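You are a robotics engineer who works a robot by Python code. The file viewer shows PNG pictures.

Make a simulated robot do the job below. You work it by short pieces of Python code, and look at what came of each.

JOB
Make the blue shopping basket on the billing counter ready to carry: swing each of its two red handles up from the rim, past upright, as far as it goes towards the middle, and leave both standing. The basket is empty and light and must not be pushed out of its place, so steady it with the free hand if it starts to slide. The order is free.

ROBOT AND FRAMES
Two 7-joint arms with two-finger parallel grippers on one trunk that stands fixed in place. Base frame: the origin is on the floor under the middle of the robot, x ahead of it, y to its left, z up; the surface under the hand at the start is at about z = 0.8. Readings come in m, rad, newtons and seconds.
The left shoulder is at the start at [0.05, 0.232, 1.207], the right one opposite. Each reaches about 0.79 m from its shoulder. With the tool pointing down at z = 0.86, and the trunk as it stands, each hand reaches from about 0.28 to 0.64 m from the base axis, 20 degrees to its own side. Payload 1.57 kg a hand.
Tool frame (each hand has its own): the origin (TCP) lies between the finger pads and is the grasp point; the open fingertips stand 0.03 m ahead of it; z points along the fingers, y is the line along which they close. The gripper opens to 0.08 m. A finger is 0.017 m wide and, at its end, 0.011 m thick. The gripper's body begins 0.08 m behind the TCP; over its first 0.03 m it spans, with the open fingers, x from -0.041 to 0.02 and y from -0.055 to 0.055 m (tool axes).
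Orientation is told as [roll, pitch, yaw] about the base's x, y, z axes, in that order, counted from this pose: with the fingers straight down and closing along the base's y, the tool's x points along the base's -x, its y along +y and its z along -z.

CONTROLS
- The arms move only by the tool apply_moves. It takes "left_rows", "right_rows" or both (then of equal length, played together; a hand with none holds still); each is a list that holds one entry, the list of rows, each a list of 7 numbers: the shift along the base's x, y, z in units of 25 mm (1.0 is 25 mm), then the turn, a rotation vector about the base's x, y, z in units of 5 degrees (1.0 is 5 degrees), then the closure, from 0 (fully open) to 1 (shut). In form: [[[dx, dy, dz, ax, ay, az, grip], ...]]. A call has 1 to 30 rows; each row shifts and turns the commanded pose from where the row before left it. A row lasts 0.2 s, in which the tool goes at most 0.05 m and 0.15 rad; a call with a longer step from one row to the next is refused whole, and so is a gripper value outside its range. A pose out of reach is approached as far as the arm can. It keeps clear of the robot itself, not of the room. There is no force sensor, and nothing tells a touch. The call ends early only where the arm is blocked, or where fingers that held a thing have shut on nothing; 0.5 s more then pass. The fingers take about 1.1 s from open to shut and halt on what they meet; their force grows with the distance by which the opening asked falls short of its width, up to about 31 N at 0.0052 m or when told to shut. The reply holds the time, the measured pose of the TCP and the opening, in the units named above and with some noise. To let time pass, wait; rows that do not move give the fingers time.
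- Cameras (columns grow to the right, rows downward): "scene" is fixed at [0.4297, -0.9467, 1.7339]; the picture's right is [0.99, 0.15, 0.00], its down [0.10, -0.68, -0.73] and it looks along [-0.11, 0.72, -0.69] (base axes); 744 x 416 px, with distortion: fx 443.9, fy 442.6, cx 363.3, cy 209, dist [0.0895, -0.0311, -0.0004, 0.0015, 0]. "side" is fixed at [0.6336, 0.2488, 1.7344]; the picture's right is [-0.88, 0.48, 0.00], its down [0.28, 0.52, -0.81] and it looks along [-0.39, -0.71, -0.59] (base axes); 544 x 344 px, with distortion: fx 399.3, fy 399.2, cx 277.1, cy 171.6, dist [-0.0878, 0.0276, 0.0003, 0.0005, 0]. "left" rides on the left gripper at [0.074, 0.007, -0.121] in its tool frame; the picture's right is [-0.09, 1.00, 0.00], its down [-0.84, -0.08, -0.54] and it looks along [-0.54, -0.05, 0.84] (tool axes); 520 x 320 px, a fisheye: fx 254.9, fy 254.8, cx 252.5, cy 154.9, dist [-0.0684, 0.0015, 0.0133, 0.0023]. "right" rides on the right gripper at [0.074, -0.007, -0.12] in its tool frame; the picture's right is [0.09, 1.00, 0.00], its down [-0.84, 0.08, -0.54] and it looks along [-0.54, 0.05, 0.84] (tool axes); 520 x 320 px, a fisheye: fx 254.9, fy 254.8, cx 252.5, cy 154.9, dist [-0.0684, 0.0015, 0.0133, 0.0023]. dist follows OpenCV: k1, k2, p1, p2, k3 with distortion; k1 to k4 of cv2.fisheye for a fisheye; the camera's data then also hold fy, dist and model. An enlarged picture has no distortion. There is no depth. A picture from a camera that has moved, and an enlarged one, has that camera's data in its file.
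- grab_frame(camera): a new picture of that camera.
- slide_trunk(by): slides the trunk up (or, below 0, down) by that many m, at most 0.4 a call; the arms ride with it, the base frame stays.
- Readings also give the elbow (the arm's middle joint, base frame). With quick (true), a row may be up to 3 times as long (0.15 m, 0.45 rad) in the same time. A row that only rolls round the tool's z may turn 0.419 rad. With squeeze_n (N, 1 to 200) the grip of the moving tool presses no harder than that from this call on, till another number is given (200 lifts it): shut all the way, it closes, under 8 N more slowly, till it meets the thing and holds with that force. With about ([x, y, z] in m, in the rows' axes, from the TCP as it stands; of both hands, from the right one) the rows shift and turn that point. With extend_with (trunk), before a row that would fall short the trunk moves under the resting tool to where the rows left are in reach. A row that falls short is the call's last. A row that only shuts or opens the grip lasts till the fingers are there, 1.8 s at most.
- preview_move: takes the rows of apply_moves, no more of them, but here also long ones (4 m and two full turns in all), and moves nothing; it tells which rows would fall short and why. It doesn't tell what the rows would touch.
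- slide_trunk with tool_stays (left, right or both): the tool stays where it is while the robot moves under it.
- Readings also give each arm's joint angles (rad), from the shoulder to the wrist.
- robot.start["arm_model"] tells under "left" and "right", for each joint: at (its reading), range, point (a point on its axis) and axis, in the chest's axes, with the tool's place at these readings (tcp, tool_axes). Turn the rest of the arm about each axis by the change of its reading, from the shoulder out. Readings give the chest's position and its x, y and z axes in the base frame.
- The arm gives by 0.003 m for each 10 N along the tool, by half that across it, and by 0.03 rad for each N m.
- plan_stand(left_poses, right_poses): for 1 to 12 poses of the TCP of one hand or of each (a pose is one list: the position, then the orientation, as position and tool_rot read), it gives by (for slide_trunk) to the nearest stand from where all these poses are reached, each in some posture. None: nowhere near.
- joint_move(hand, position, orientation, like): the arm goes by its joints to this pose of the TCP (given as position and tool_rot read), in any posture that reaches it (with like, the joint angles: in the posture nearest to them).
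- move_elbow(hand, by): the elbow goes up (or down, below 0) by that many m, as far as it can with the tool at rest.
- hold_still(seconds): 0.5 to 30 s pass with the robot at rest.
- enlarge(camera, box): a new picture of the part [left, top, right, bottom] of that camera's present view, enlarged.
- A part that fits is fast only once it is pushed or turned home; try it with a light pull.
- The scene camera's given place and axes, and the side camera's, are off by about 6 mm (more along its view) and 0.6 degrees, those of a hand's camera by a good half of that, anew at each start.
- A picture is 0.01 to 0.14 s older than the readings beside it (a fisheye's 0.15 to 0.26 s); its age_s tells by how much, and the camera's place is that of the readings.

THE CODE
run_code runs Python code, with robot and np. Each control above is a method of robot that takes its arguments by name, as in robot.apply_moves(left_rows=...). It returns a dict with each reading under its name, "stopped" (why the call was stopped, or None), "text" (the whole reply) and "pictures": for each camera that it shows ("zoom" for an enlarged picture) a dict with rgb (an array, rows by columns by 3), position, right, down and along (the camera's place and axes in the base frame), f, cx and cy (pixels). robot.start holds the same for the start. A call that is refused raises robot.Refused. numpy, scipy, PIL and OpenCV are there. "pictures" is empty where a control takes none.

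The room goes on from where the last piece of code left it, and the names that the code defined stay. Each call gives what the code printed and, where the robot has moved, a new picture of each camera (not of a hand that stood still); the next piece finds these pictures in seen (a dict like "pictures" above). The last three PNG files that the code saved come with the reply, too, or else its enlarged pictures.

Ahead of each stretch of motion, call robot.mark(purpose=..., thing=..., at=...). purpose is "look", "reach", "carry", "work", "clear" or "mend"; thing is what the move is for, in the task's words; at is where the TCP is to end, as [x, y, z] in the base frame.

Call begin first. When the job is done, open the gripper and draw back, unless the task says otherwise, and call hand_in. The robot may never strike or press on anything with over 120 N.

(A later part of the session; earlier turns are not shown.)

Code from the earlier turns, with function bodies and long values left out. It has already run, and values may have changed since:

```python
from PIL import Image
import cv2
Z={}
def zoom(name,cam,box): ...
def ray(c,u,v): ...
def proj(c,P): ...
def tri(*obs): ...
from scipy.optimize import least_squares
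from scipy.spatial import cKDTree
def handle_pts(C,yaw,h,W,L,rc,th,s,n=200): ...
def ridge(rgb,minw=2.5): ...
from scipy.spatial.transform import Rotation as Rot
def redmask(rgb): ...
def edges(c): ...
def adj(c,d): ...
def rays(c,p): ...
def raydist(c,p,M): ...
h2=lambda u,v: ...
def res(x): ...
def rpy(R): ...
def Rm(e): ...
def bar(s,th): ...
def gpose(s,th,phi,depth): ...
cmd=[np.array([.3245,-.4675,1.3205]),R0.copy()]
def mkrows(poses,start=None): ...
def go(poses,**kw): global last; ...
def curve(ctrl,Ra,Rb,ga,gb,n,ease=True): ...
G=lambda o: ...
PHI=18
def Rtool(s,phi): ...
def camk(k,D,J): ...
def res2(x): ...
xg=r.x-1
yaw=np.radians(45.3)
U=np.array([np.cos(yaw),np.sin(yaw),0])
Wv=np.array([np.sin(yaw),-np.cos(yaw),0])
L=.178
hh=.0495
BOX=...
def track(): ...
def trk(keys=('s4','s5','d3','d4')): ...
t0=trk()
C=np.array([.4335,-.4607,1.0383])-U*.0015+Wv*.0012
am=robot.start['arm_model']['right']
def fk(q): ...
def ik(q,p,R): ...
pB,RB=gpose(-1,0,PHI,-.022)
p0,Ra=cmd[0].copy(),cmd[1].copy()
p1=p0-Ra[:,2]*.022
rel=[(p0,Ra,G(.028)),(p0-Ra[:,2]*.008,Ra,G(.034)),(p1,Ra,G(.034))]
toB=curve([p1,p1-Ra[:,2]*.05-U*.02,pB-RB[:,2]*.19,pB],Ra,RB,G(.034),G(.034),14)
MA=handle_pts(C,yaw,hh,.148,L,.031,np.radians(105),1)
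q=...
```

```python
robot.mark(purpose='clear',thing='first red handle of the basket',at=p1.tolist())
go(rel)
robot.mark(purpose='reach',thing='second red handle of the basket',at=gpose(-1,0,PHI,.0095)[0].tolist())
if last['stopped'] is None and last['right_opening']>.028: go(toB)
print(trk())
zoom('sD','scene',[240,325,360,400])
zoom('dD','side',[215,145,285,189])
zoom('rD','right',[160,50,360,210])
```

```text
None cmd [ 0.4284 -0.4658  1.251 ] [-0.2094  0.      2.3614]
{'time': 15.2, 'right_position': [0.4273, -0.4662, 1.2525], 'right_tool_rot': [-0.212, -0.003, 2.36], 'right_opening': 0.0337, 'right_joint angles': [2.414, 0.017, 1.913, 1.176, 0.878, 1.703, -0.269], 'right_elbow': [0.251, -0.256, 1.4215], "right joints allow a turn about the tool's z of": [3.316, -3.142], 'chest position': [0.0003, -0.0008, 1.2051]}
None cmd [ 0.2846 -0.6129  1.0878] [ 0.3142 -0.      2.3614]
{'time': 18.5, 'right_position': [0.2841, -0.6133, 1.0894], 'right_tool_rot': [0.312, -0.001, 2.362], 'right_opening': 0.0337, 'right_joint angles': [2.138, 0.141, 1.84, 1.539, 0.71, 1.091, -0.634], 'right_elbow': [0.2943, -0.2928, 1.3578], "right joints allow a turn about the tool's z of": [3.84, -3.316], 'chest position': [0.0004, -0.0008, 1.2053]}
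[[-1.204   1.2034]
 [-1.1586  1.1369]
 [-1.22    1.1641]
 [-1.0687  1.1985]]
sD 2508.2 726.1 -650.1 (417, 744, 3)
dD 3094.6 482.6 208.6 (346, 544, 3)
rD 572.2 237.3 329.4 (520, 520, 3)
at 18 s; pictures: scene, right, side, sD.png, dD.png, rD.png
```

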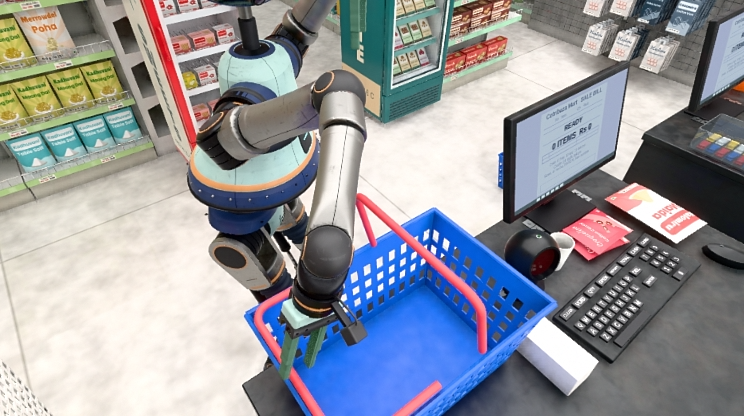

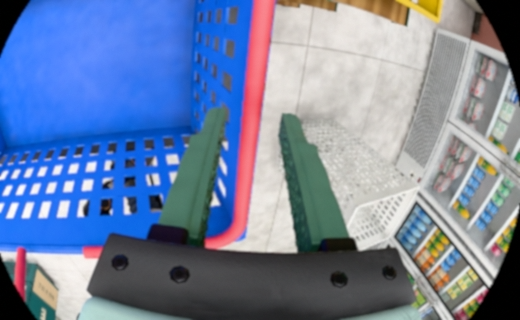

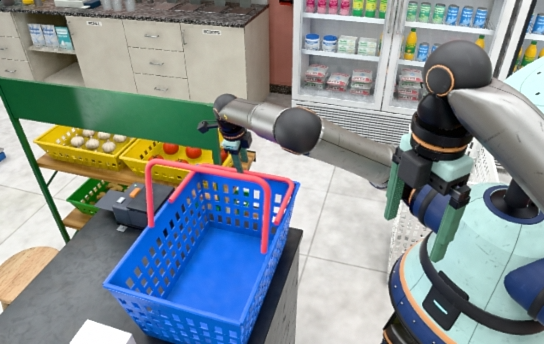

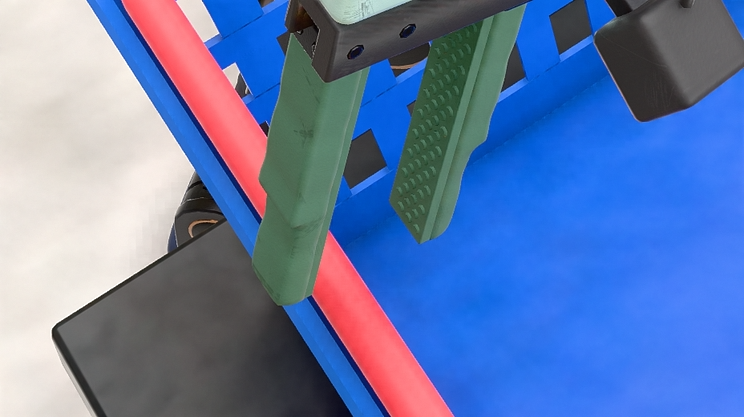

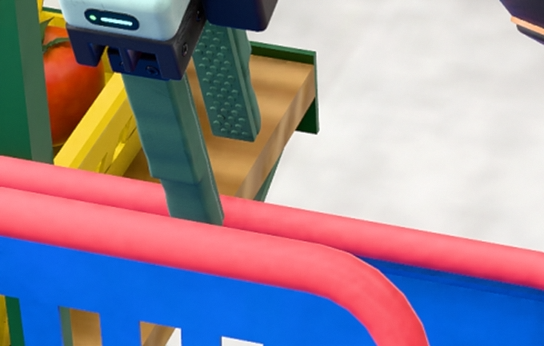

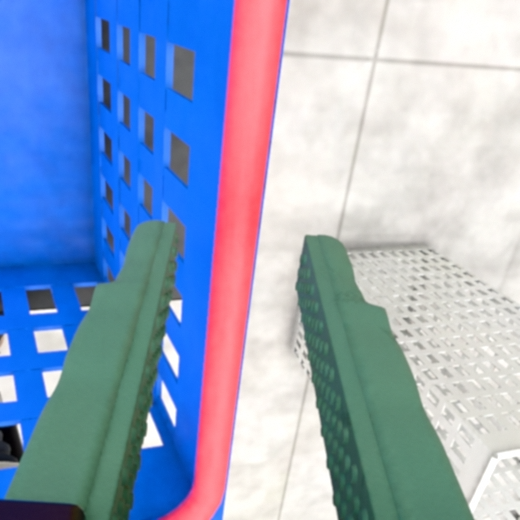

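```python
pm=np.array(last['right_position']);Rmeas=Rm(last['right_tool_rot'])
print('plan in tool',Rmeas.T@(bar(-1,0)-pm))
A=[];b=[]
P=pm+Rmeas@[.0085,0,.03];off=proj('sD',P)[0]-(np.array([420,244])+[311,294])/2
v=np.nonzero(redmask(Z['sD']['rgb'])[340,280:480])[0]+280;print(off,v.min(),v.max())
o,d=ray('sD',v.mean()+off[0],340+off[1]);n=np.cross(d,Wv);n/=np.linalg.norm(n);A.append(n);b.append(n@o)
P=pm+Rmeas@[0,.018,.03];off=proj('dD',P)[0]-[233,139];print(off)
v=np.nonzero(redmask(Z['dD']['rgb'])[180:280,420])[0]+180;print(v.min(),v.max())
o,d=ray('dD',420+off[0],v.mean()+off[1]);n=np.cross(d,Wv);n/=np.linalg.norm(n);A.append(n);b.append(n@o)
A.append(Wv);b.append(Wv@pm);Pb=np.linalg.solve(A,b);print('bar',Pb,bar(-1,0),'in tool',Rmeas.T@(Pb-pm))
for k,dist in(('rC',.1425),('rD',.174),('rA',.1807)):
    m=redmask(Z[k]['rgb']);o=[]
    for row in(20,120,215,330):
        v=np.nonzero(m[row,190:310])[0]+190
        a=[np.arctan2((Rmeas.T@d)[1],(Rmeas.T@d)[2]) for d in(ray('rD',v.min()-.5,row)[1],ray('rD',v.max()+.5,row)[1])]
        dd=Rmeas.T@ray('rD',v.mean(),row)[1]
        o.append((.074+dd[0]/dd[2]*dist,np.mean(a)*dist,.007/np.sin((a[1]-a[0])/2)))
    print(k,np.array(o).T)
```

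```text
plan in tool [ 0.0001 -0.001   0.0534]
[14.1209 -6.3633] 341 402
[-19.9973   9.962 ]
230 265
bar [ 0.2736 -0.624   1.0395] [ 0.2733 -0.6243  1.0383] in tool [ 0.     -0.0011  0.0521]
rC [[ 0.0635  0.0422  0.0181 -0.018 ]
 [ 0.0066  0.0063  0.0059  0.0059]
 [ 0.1407  0.1421  0.1392  0.1472]]
rD [[ 0.061   0.0351  0.0056 -0.0385]
 [ 0.0065  0.0064  0.0062  0.0056]
 [ 0.1757  0.1744  0.1738  0.1735]]
rA [[ 0.0603  0.0334  0.003  -0.0427]
 [ 0.0046  0.0053  0.0062  0.0077]
 [ 0.1902  0.186   0.1865  0.183 ]]
at 18 s; pictures: none, as the robot has not moved
```

```python
C=C+U*.0008
pg,Rg=gpose(-1,0,PHI,.0092)
go(curve([cmd[0],pg],cmd[1],Rg,G(.034),G(.026),4))
go([(pg,Rg,1.0)],squeeze_n=10)
print(trk())
zoom('sD','scene',[240,335,360,410])
zoom('dD','side',[215,150,285,194])
zoom('rD','right',[160,50,360,210])
```

```text
None cmd [ 0.2784 -0.6192  1.0581] [0.3142 0.     2.3614]
{'time': 19.7, 'right_position': [0.2784, -0.6205, 1.0585], 'right_tool_rot': [0.313, -0.003, 2.362], 'right_opening': 0.0276, 'right_joint angles': [2.098, 0.178, 1.881, 1.555, 0.745, 1.019, -0.651], 'right_elbow': [0.3008, -0.305, 1.3468], "right joints allow a turn about the tool's z of": [3.84, -3.316], 'chest position': [0.0004, -0.0009, 1.2053]}
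None cmd [ 0.2784 -0.6192  1.0581] [0.3142 0.     2.3614]
{'time': 21.2, 'right_position': [0.2786, -0.6201, 1.059], 'right_tool_rot': [0.312, -0.003, 2.36], 'right_opening': 0.0133, 'right_joint angles': [2.1, 0.178, 1.881, 1.555, 0.745, 1.023, -0.651], 'right_elbow': [0.3008, -0.305, 1.3468], "right joints allow a turn about the tool's z of": [3.84, -3.316], 'chest position': [0.0005, -0.0008, 1.2053]}
[[-1.7142  1.2408]
 [-1.3777  0.9722]
 [-1.5719  1.2939]
 [-1.5621  1.1209]]
sD 2519.1 727.5 -708.9 (417, 744, 3)
dD 3094.6 482.6 169.7 (346, 544, 3)
rD 572.2 237.3 329.4 (520, 520, 3)
at 21 s; pictures: scene, right, side, sD.png, dD.png, rD.png
```

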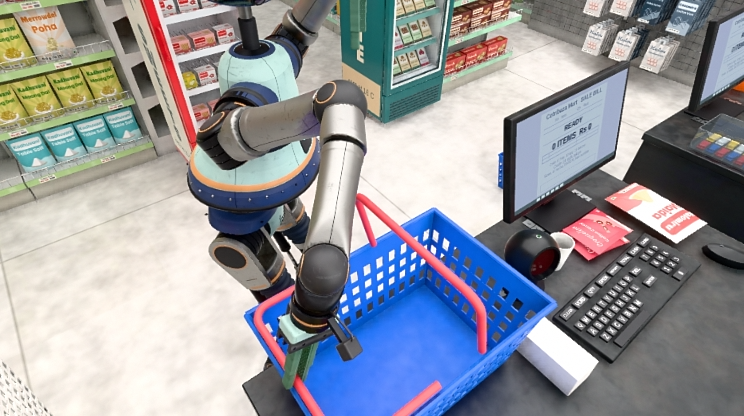

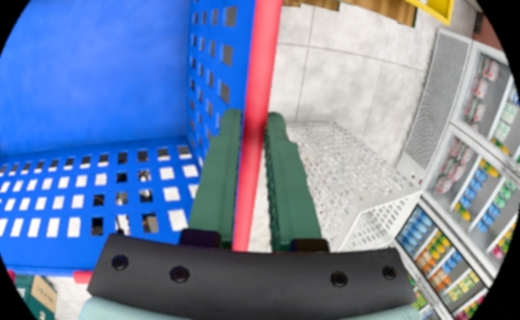

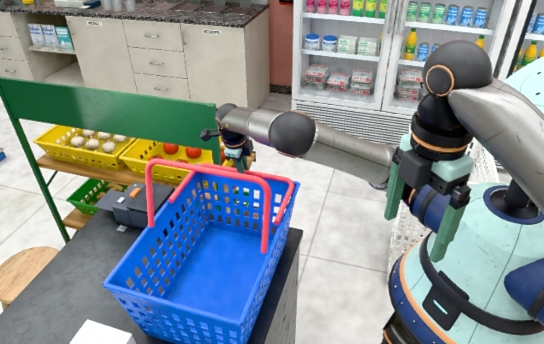

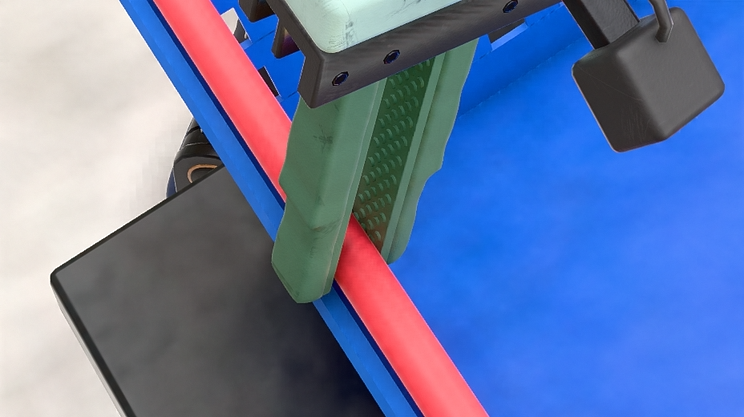

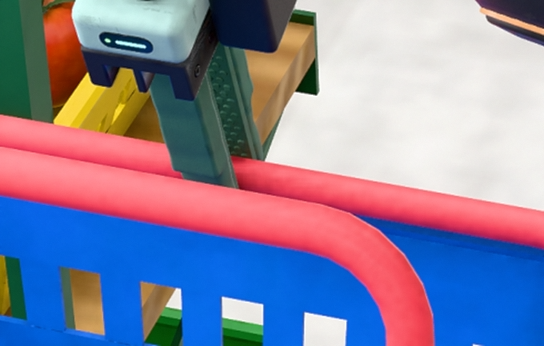

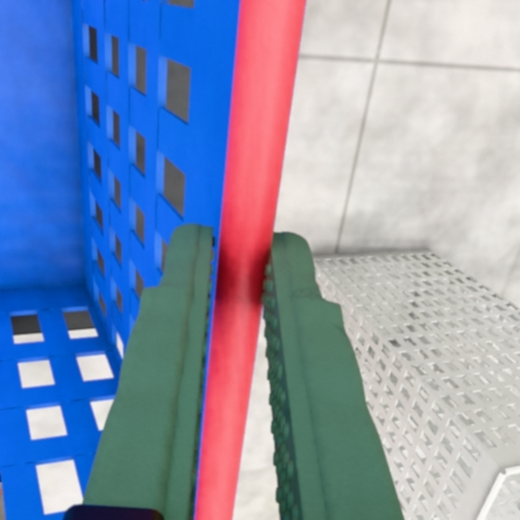

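```python
zoom('rE','right',[160,50,360,210])
im=Image.fromarray(np.concatenate([Z[k]['rgb'][170:370,150:340] for k in('rC','rD','rE')],1));im.resize((im.width*3,im.height*3),Image.LANCZOS).save('cmp.png')
zoom('sE','scene',[270,362,330,398])
```

```text
rE 572.2 237.3 329.4 (520, 520, 3)
sE 5242.4 1110.9 -1789.8 (417, 744, 3)
at 21 s; pictures: rE.png, cmp.png, sE.png
```

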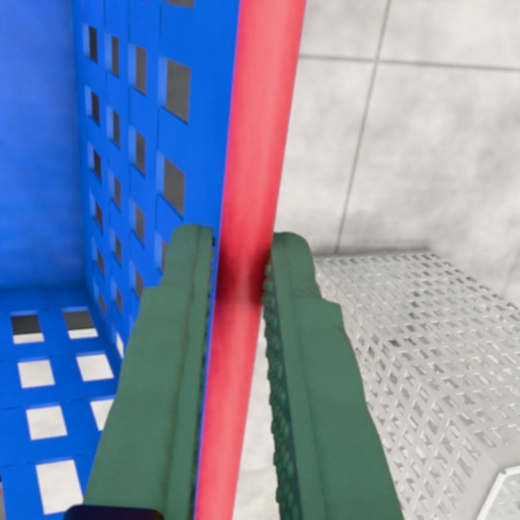

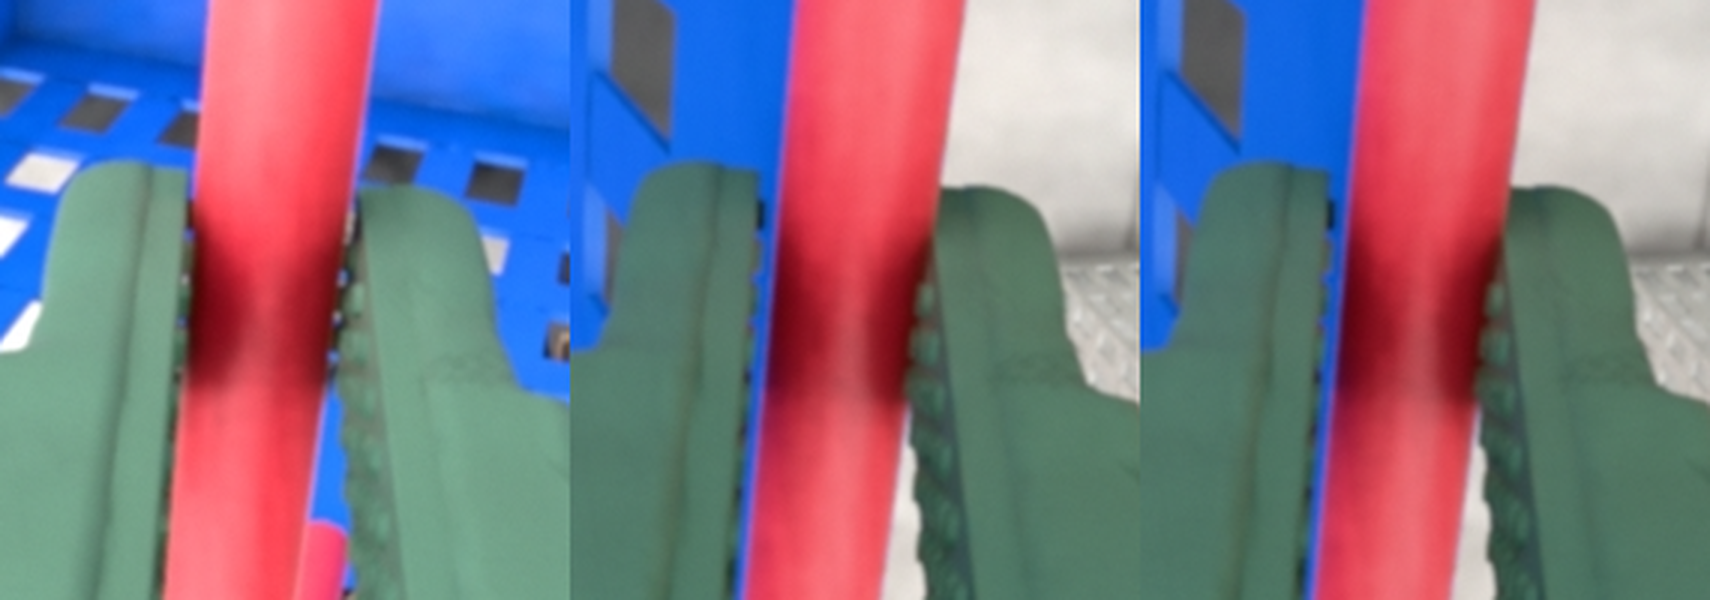

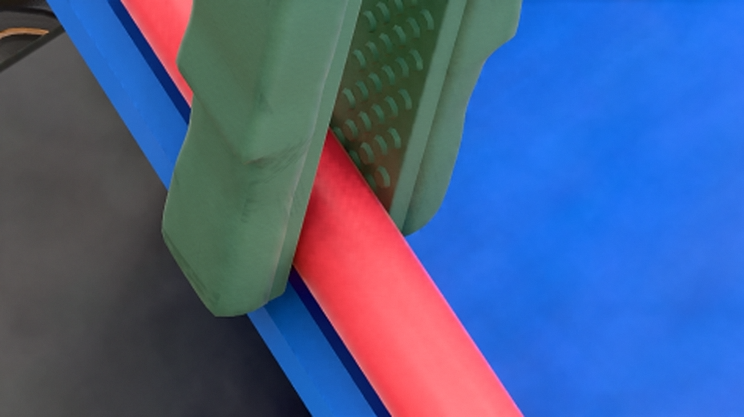

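```python
robot.mark(purpose='work',thing='second red handle of the basket',at=gpose(-1,103,-25,.0092)[0].tolist())
go([(*gpose(-1,t,f,.0092),1.0) for t,f in ((0.1,14),(.8,10.5),(2.5,9),(5,8))])
print(trk())
zoom('sD','scene',[240,325,360,400])
zoom('rD','right',[160,50,360,210])
```

```text
None cmd [ 0.2764 -0.6212  1.0744] [0.1396 0.     2.3614]
{'time': 22.6, 'right_position': [0.2755, -0.6205, 1.0752], 'right_tool_rot': [0.142, -0.005, 2.361], 'right_opening': 0.0133, 'right_joint angles': [2.234, 0.278, 1.88, 1.501, 0.728, 1.114, -0.705], 'right_elbow': [0.2749, -0.3282, 1.374], "right joints allow a turn about the tool's z of": [4.014, -3.142], 'chest position': [0.0005, -0.0008, 1.2053]}
[[-1.7142  1.2408]
 [-1.8839  1.3933]
 [-2.0164  1.1002]
 [-1.9535  1.4017]]
sD 2508.2 726.1 -650.1 (417, 744, 3)
rD 572.2 237.3 329.4 (520, 520, 3)
at 23 s; pictures: scene, right, side, sD.png, rD.png
```

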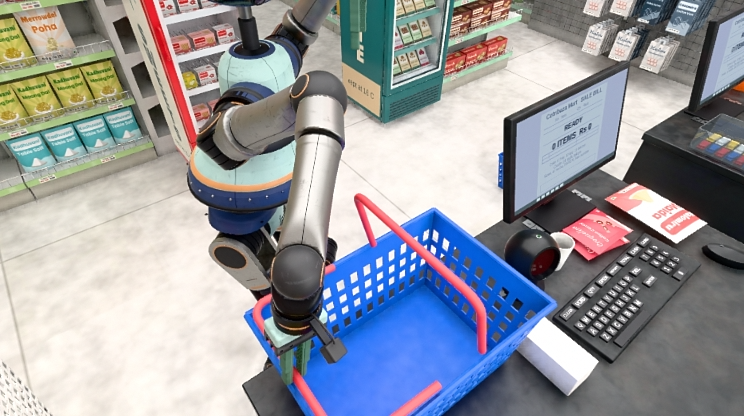

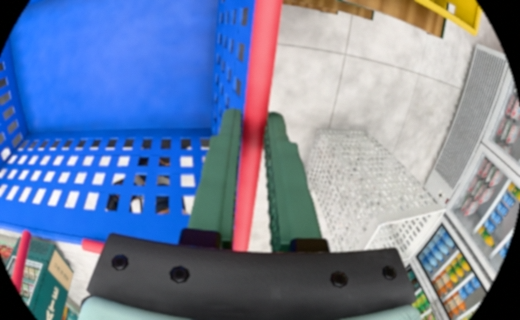

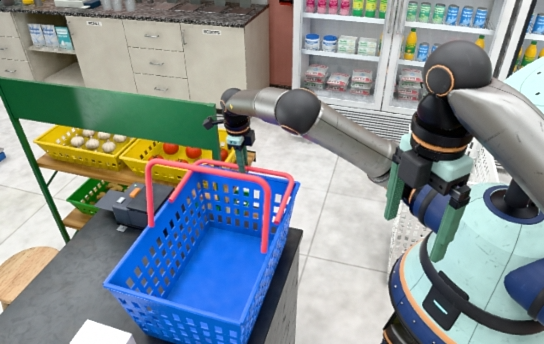

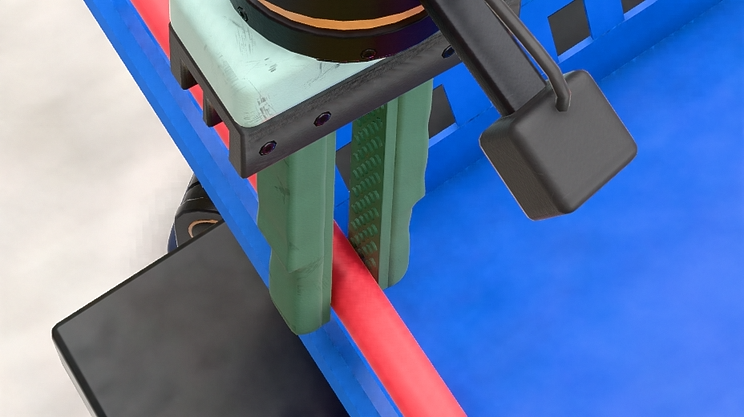

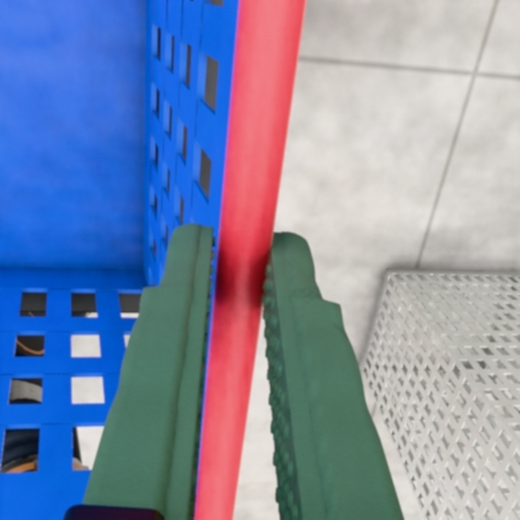

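```python
seq=[(9,8),(16,8),(23,8),(30,7),(37,5),(44,2),(51,-2),(58,-6),(65,-10),(72,-14),(78,-18),(84,-21.5),(88,-24),(91,-25)]
sw=[(*gpose(-1,t,f,.0092),1.0) for t,f in seq]
def push(t,op,dep=.008,f=-25):
    p,R=gpose(-1,t,f,dep);return p-R[:,1]*(op-.0135)/2,R,G(op)
print(Rtool(-1,-25)[:,1]@U)
tx=robot.preview_move(right_rows=[mkrows(sw+[push(92,.05),push(103,.05)])])['text'];print(tx)
if tx.startswith('every'):
    go(sw)
    print(trk())
    zoom('sC','scene',[270,150,570,390])
    zoom('dC','side',[130,110,300,260])
    zoom('rD','right',[160,50,360,210])
```

```text
-0.9063077870366499
every row is in reach
None cmd [ 0.395  -0.5013  1.2351] [-0.4363  0.      2.3614]
{'time': 25.8, 'right_position': [0.3946, -0.5014, 1.2356], 'right_tool_rot': [-0.432, -0.001, 2.362], 'right_opening': 0.0134, 'right_joint angles': [2.525, 0.178, 1.943, 1.276, 0.902, 1.658, -0.428], 'right_elbow': [0.2208, -0.3013, 1.4369], "right joints allow a turn about the tool's z of": [3.491, -2.967], 'chest position': [-0.0002, -0.0002, 1.2062]}
[[0.6147 0.8843]
 [0.2251 1.3747]
 [0.2767 0.9686]
 [0.6962 0.7933]]
sC 777.9 275.9 103.3 (417, 744, 3)
dC 905.4 415.4 141.7 (346, 544, 3)
rD 572.2 237.3 329.4 (520, 520, 3)
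at 26 s; pictures: scene, right, side, sC.png, dC.png, rD.png
```

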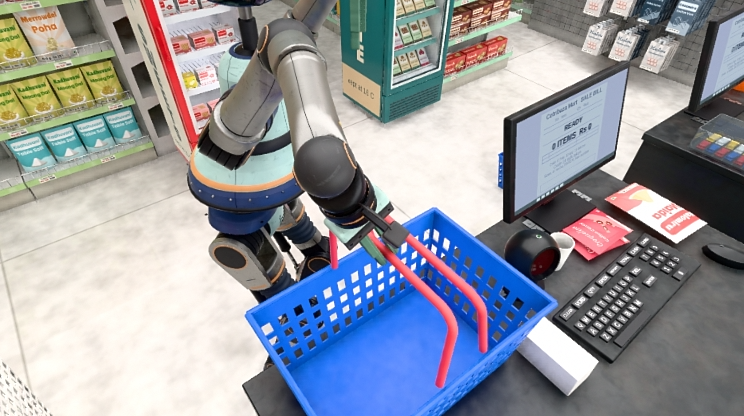

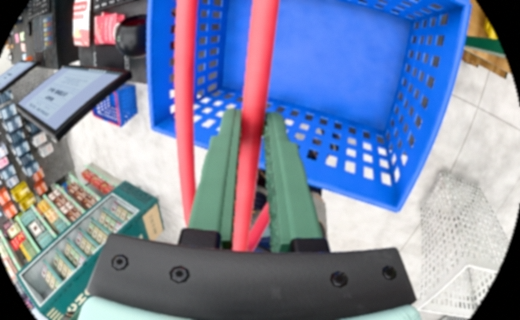

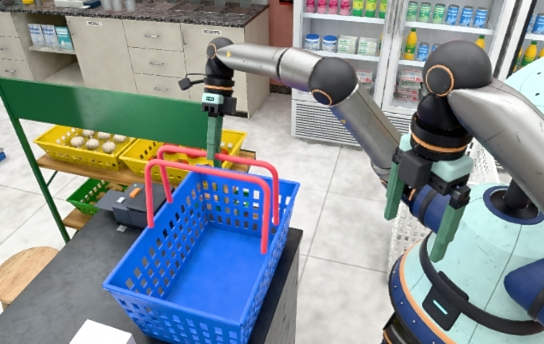

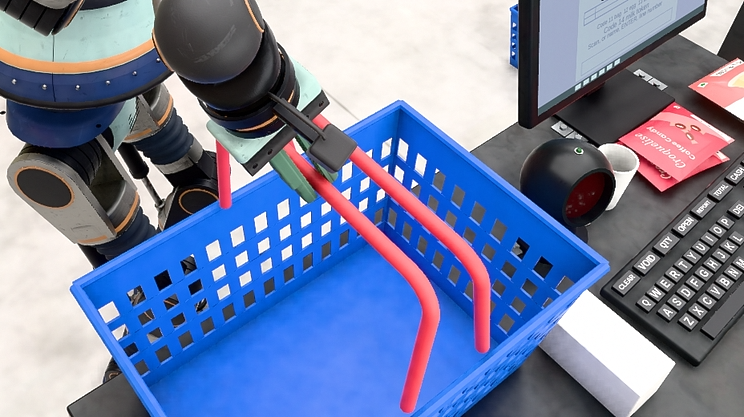

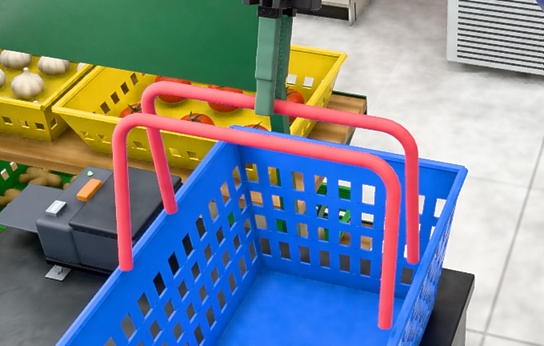

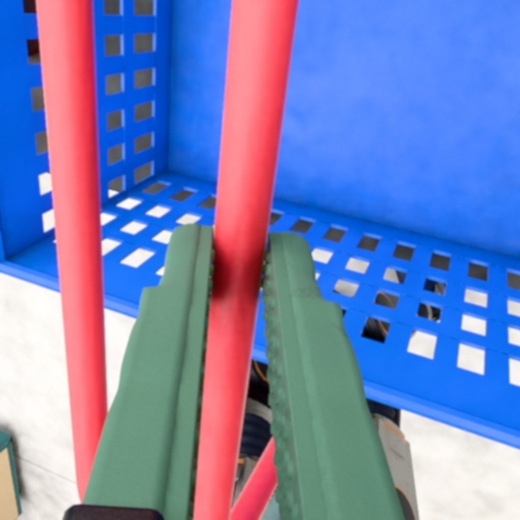

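```python
Dg=xg[12:36].reshape(4,6)
def angles(thA,thB):
    cs=[adj(robot.enlarge(camera='scene',box=[310,180,510,400])['pictures']['zoom'],Dg[0]),adj(robot.enlarge(camera='side',box=[135,140,290,260])['pictures']['zoom'],Dg[1])]
    def model(x,n=400):return np.concatenate([handle_pts(xg[:3]+[x[2],x[3],0],xg[3]+x[4],xg[4],xg[5],xg[6],xg[7],x[i],s,n) for i,s in enumerate((1,-1))])
    x=np.r_[np.radians([thA,thB]),0,0,0]
    for it in range(2):
        es=[]
        for c in cs:
            p=edges(c);d,ii=raydist(c,p,model(x,200));j=ii%900;es.append(p[(d<(.02,.011)[it])&(j>10)&(j<890)][::2])
        f=lambda y:np.concatenate([raydist(c,p,model(y-1))[0]-xg[8] for c,p in zip(cs,es)])/.0007
        r=least_squares(f,x+1,loss='cauchy',diff_step=3e-5,x_scale=.01);x=r.x-1
    print('angles',np.degrees(x[:2]),'shift mm',x[2:4]*1000,'yaw',np.degrees(x[4]),'res mm',np.median(np.abs(r.fun))*.7)
    return x
angles(104.7,91)
Rmeas=Rm(last['right_tool_rot']);m=redmask(Z['rD']['rgb'])
for lo,hi in((20,140),(190,310)):
    for row in(20,120,200):
        v=np.nonzero(m[row,lo:hi])[0]+lo
        a=[np.arctan2((Rmeas.T@d)[1],(Rmeas.T@d)[2]) for d in(ray('rD',v.min()-.5,row)[1],ray('rD',v.max()+.5,row)[1])]
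        ds=.007/np.sin((a[1]-a[0])/2);print(row,'y %.4f z %.4f'%(ds*np.sin(np.mean(a))-.0065,ds*np.cos(np.mean(a))-.1205))
```

```text
angles [106.2267  89.1928] shift mm [3.7898 3.0383] yaw -0.6023507817101704 res mm 0.6198037946310626
20 y -0.0505 z 0.0508
120 y -0.0510 z 0.0523
200 y -0.0514 z 0.0536
20 y -0.0001 z 0.0180
120 y -0.0000 z 0.0214
200 y -0.0005 z 0.0157
at 26 s; pictures: 139_zoom.png, 140_zoom.png
```

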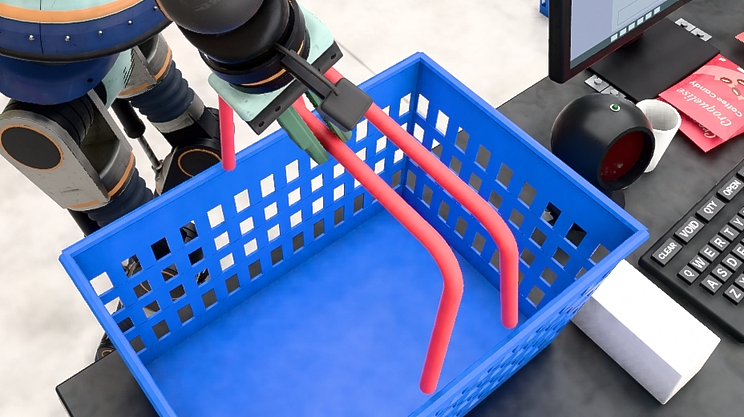

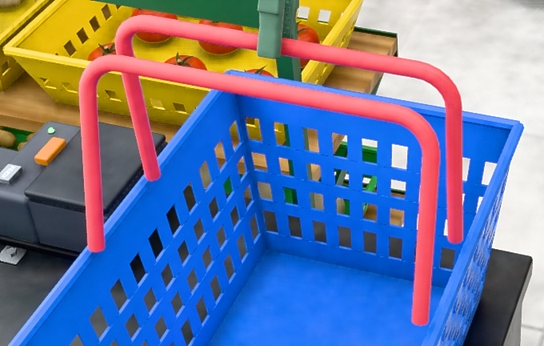

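```python
t0=trk()
ref={'s':zoom('sR','scene',[420,260,510,360]),'d':zoom('dR','side',[225,145,295,205])}
go([(cmd[0].copy(),cmd[1].copy(),G(.022)),push(91.5,.031),push(94,.041),push(97,.048),push(99.5,.048),push(101,.048)])
print(trk()-t0)
angles(104.7,101)
zoom('rD','right',[160,50,360,210])
zoom('sC','scene',[310,180,510,400])
zoom('dC','side',[135,130,290,260])
```

```text
sR 1865.1 -50.4 -212.6 (417, 744, 3)
dR 2294.6 370.6 152.9 (346, 544, 3)
None cmd [ 0.4274 -0.4686  1.2403] [-0.4363  0.      2.3614]
{'time': 27.6, 'right_position': [0.4268, -0.4688, 1.2391], 'right_tool_rot': [-0.432, -0.001, 2.362], 'right_opening': 0.0476, 'right_joint angles': [2.492, 0.096, 1.984, 1.276, 0.958, 1.651, -0.342], 'right_elbow': [0.2312, -0.2812, 1.4306], "right joints allow a turn about the tool's z of": [3.491, -2.967], 'chest position': [-0.0004, -0.0004, 1.2062]}
[[0. 0.]
 [0. 0.]
 [0. 0.]
 [0. 0.]]
angles [105.826  101.0534] shift mm [2.8788 1.7874] yaw -0.2328979132472358 res mm 0.7381818562417993
rD 572.2 237.3 329.4 (520, 520, 3)
sC 850.1 284.0 55.5 (417, 744, 3)
dC 1045.8 443.9 110.4 (346, 544, 3)
at 28 s; pictures: scene, right, side, rD.png, sC.png, dC.png
```

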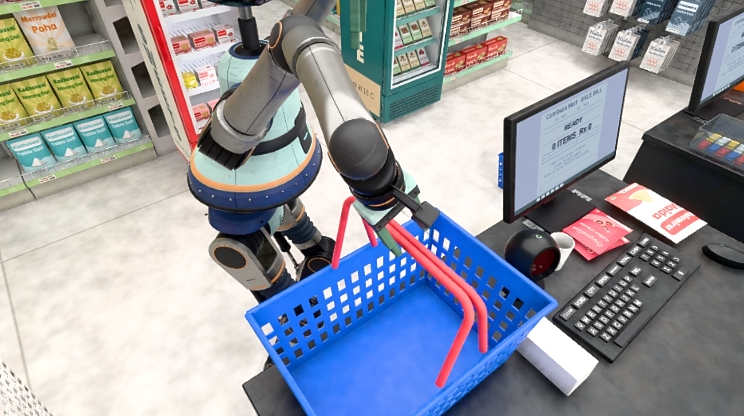

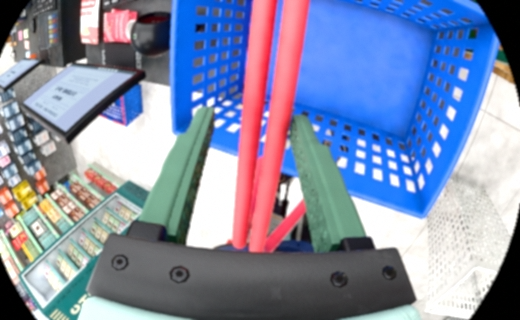

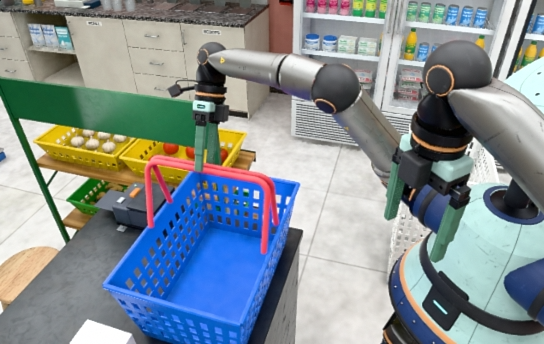

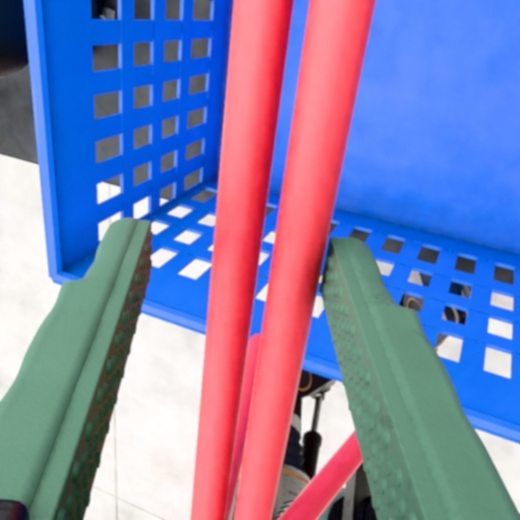

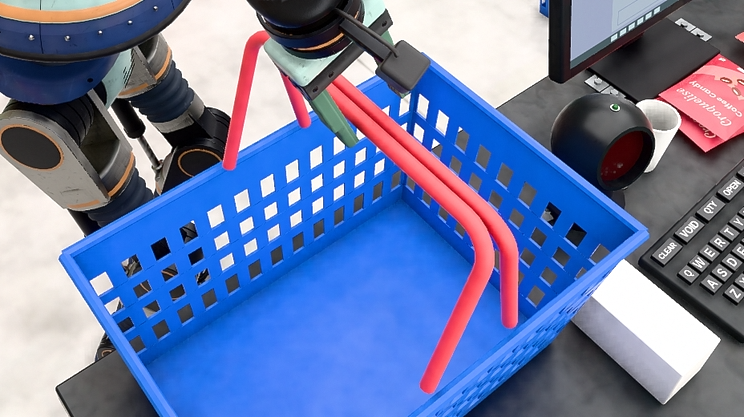

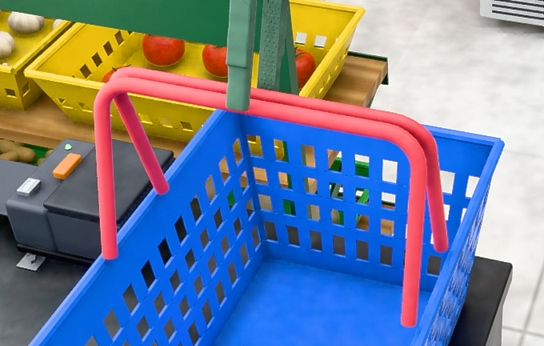

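```python
def edgesAB():
    z=robot.enlarge(camera='scene',box=[420,260,510,360])['pictures']['zoom'];out=[]
    for im in(ref['s']['rgb'],z['rgb']):
        m=redmask(im);out.append([[np.nonzero(m[r,250:600])[0].min()+250,np.nonzero(m[r,250:600])[0].max()+250] for r in(80,130,230,260)])
    out=np.array(out);print('A edge shift px',out[1,:,1]-out[0,:,1],'B edge',out[1,:,0],'(1 px ~0.35 mm)')
edgesAB()
go([push(102.3,.048),push(103.3,.048)])
print(trk()-t0);edgesAB()
zoom('rD','right',[160,50,360,210])
zoom('sC','scene',[420,260,510,360])
zoom('dC','side',[135,130,290,260])
```

```text
A edge shift px [0 0 0 0] B edge [255 308 368 360] (1 px ~0.35 mm)
None cmd [ 0.4323 -0.4636  1.2388] [-0.4363  0.      2.3614]
{'time': 28.6, 'right_position': [0.4315, -0.4631, 1.2391], 'right_tool_rot': [-0.432, -0.001, 2.362], 'right_opening': 0.0476, 'right_joint angles': [2.487, 0.084, 1.991, 1.278, 0.967, 1.648, -0.333], 'right_elbow': [0.2319, -0.2758, 1.4314], "right joints allow a turn about the tool's z of": [3.491, -2.967], 'chest position': [-0.0005, -0.0004, 1.2062]}
[[0. 0.]
 [0. 0.]
 [0. 0.]
 [0. 0.]]
A edge shift px [10  8  3  2] B edge [262 317 373 364] (1 px ~0.35 mm)
rD 572.2 237.3 329.4 (520, 520, 3)
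sC 1865.1 -50.4 -212.6 (417, 744, 3)
dC 1045.8 443.9 110.4 (346, 544, 3)
at 29 s; pictures: scene, right, side, rD.png, sC.png, dC.png
```

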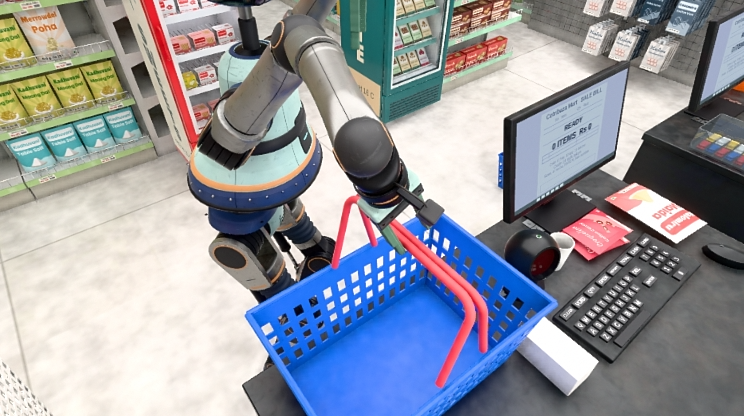

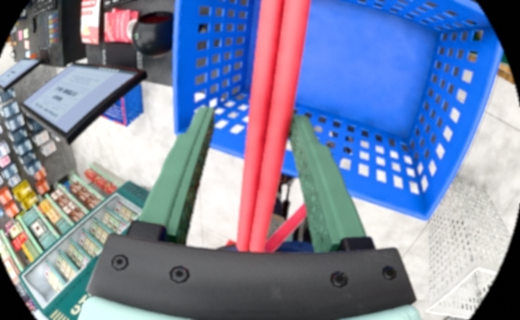

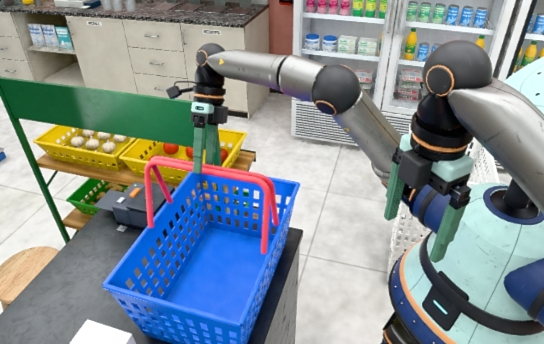

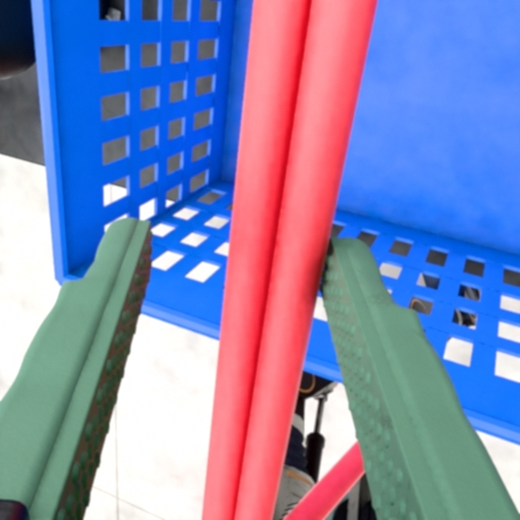

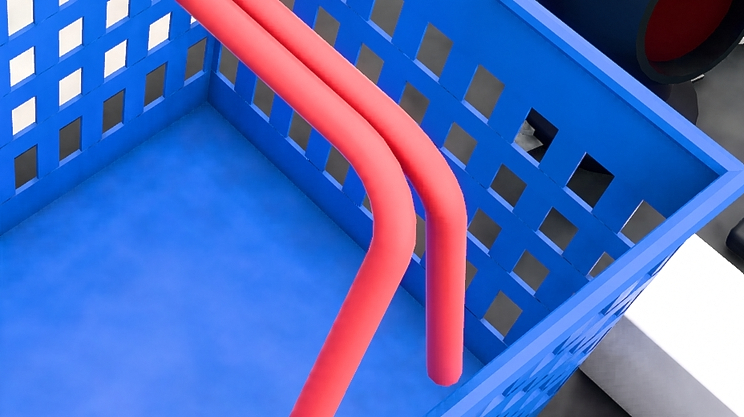

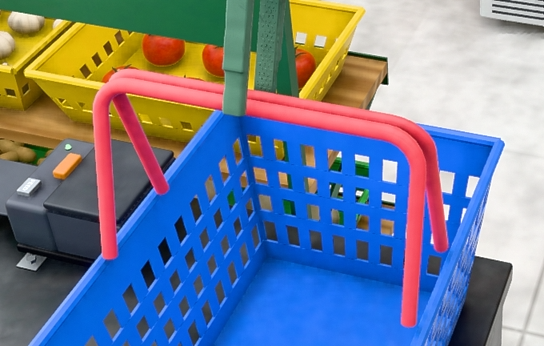

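```python
p0,Ra=cmd[0].copy(),cmd[1].copy()
p1=p0-Ra[:,2]*.022+Ra[:,1]*.006
pe=np.array([.36,-.51,1.35])
out=[(p0-Ra[:,2]*.002+Ra[:,1]*.003,Ra,G(.058)),(p0-Ra[:,2]*.01+Ra[:,1]*.005,Ra,G(.07)),(p1,Ra,0.)]+curve([p1,p1-Ra[:,2]*.06,pe],Ra,Rtool(1,18),0,0,7)
tx=robot.preview_move(right_rows=[mkrows(out)])['text'];print(tx)
if tx.startswith('every'):
    robot.mark(purpose='clear',thing='red handles of the basket',at=pe.tolist())
    go(out)
    robot.hold_still(seconds=1.0)
    print(trk());edgesAB();angles(104,103.5)
    zoom('rD','right',[120,0,400,210])
    zoom('sC','scene',[235,170,570,416])
    zoom('dC','side',[95,130,315,340])
```

```text
every row is in reach
None cmd [ 0.36 -0.51  1.35] [-0.3142  0.      2.3614]
{'time': 31.0, 'right_position': [0.3587, -0.5097, 1.3513], 'right_tool_rot': [-0.319, -0.001, 2.362], 'right_opening': 0.0798, 'right_joint angles': [2.616, 0.223, 1.813, 0.887, 0.803, 1.972, -0.262], 'right_elbow': [0.1977, -0.3153, 1.4495], "right joints allow a turn about the tool's z of": [3.316, -2.967], 'chest position': [-0.0007, -0.0005, 1.2062]}
[[0.6147 0.8843]
 [0.2251 1.3747]
 [0.2767 0.9686]
 [0.6962 0.7933]]
A edge shift px [10  8  3  2] B edge [261 317 373 363] (1 px ~0.35 mm)
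angles [104.6378 102.7379] shift mm [ 1.5167 -0.4971] yaw 0.13187481565308007 res mm 0.6820113663561894
rD 335.6 240.6 363.3 (520, 520, 3)
sC 761.6 307.4 66.8 (417, 744, 3)
dC 637.9 391.4 67.7 (346, 544, 3)
at 32 s; pictures: scene, right, side, rD.png, sC.png, dC.png
```

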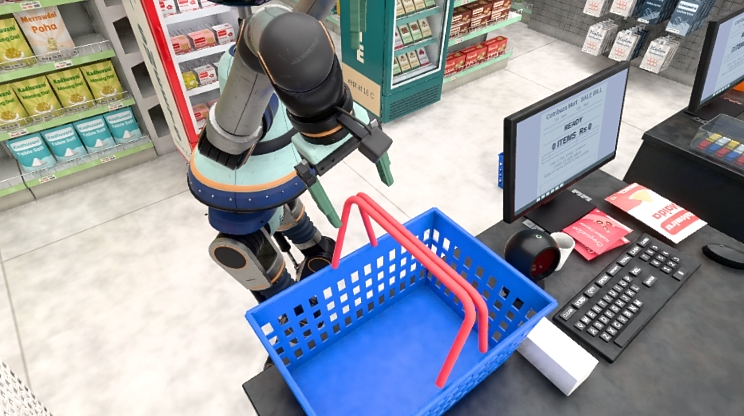

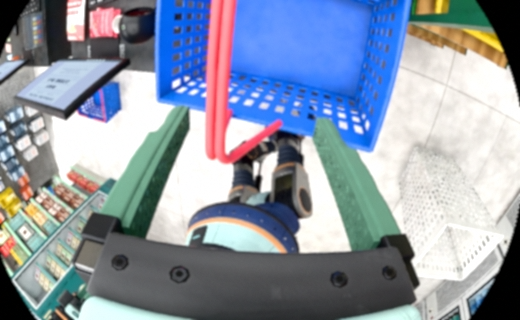

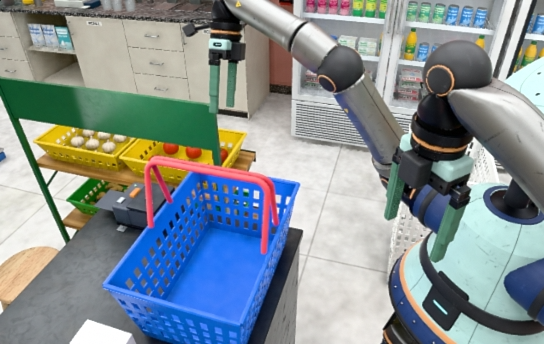

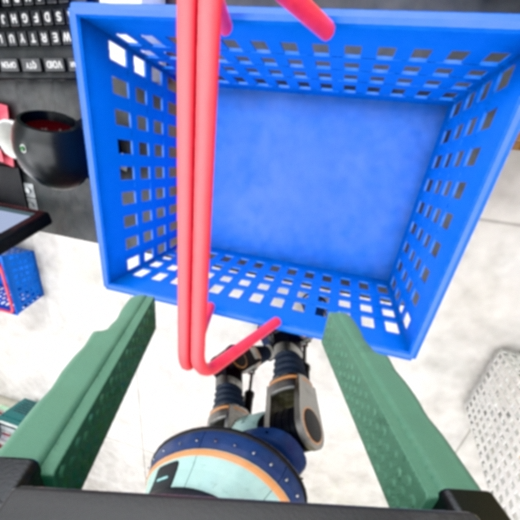

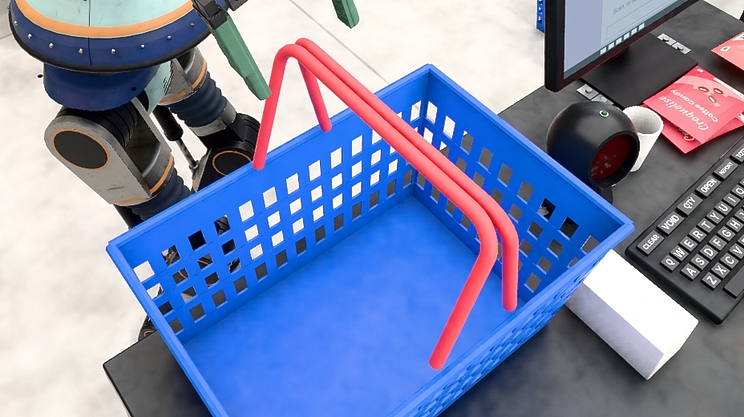

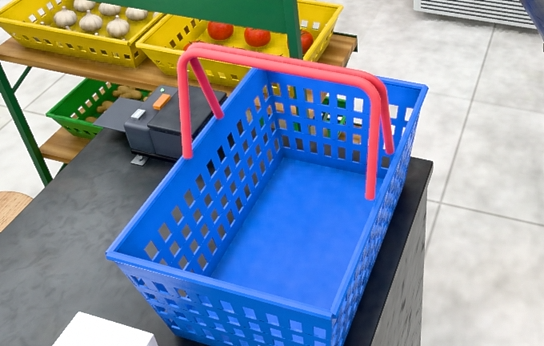

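Request:
hand_in()

```text
Handed in.
```

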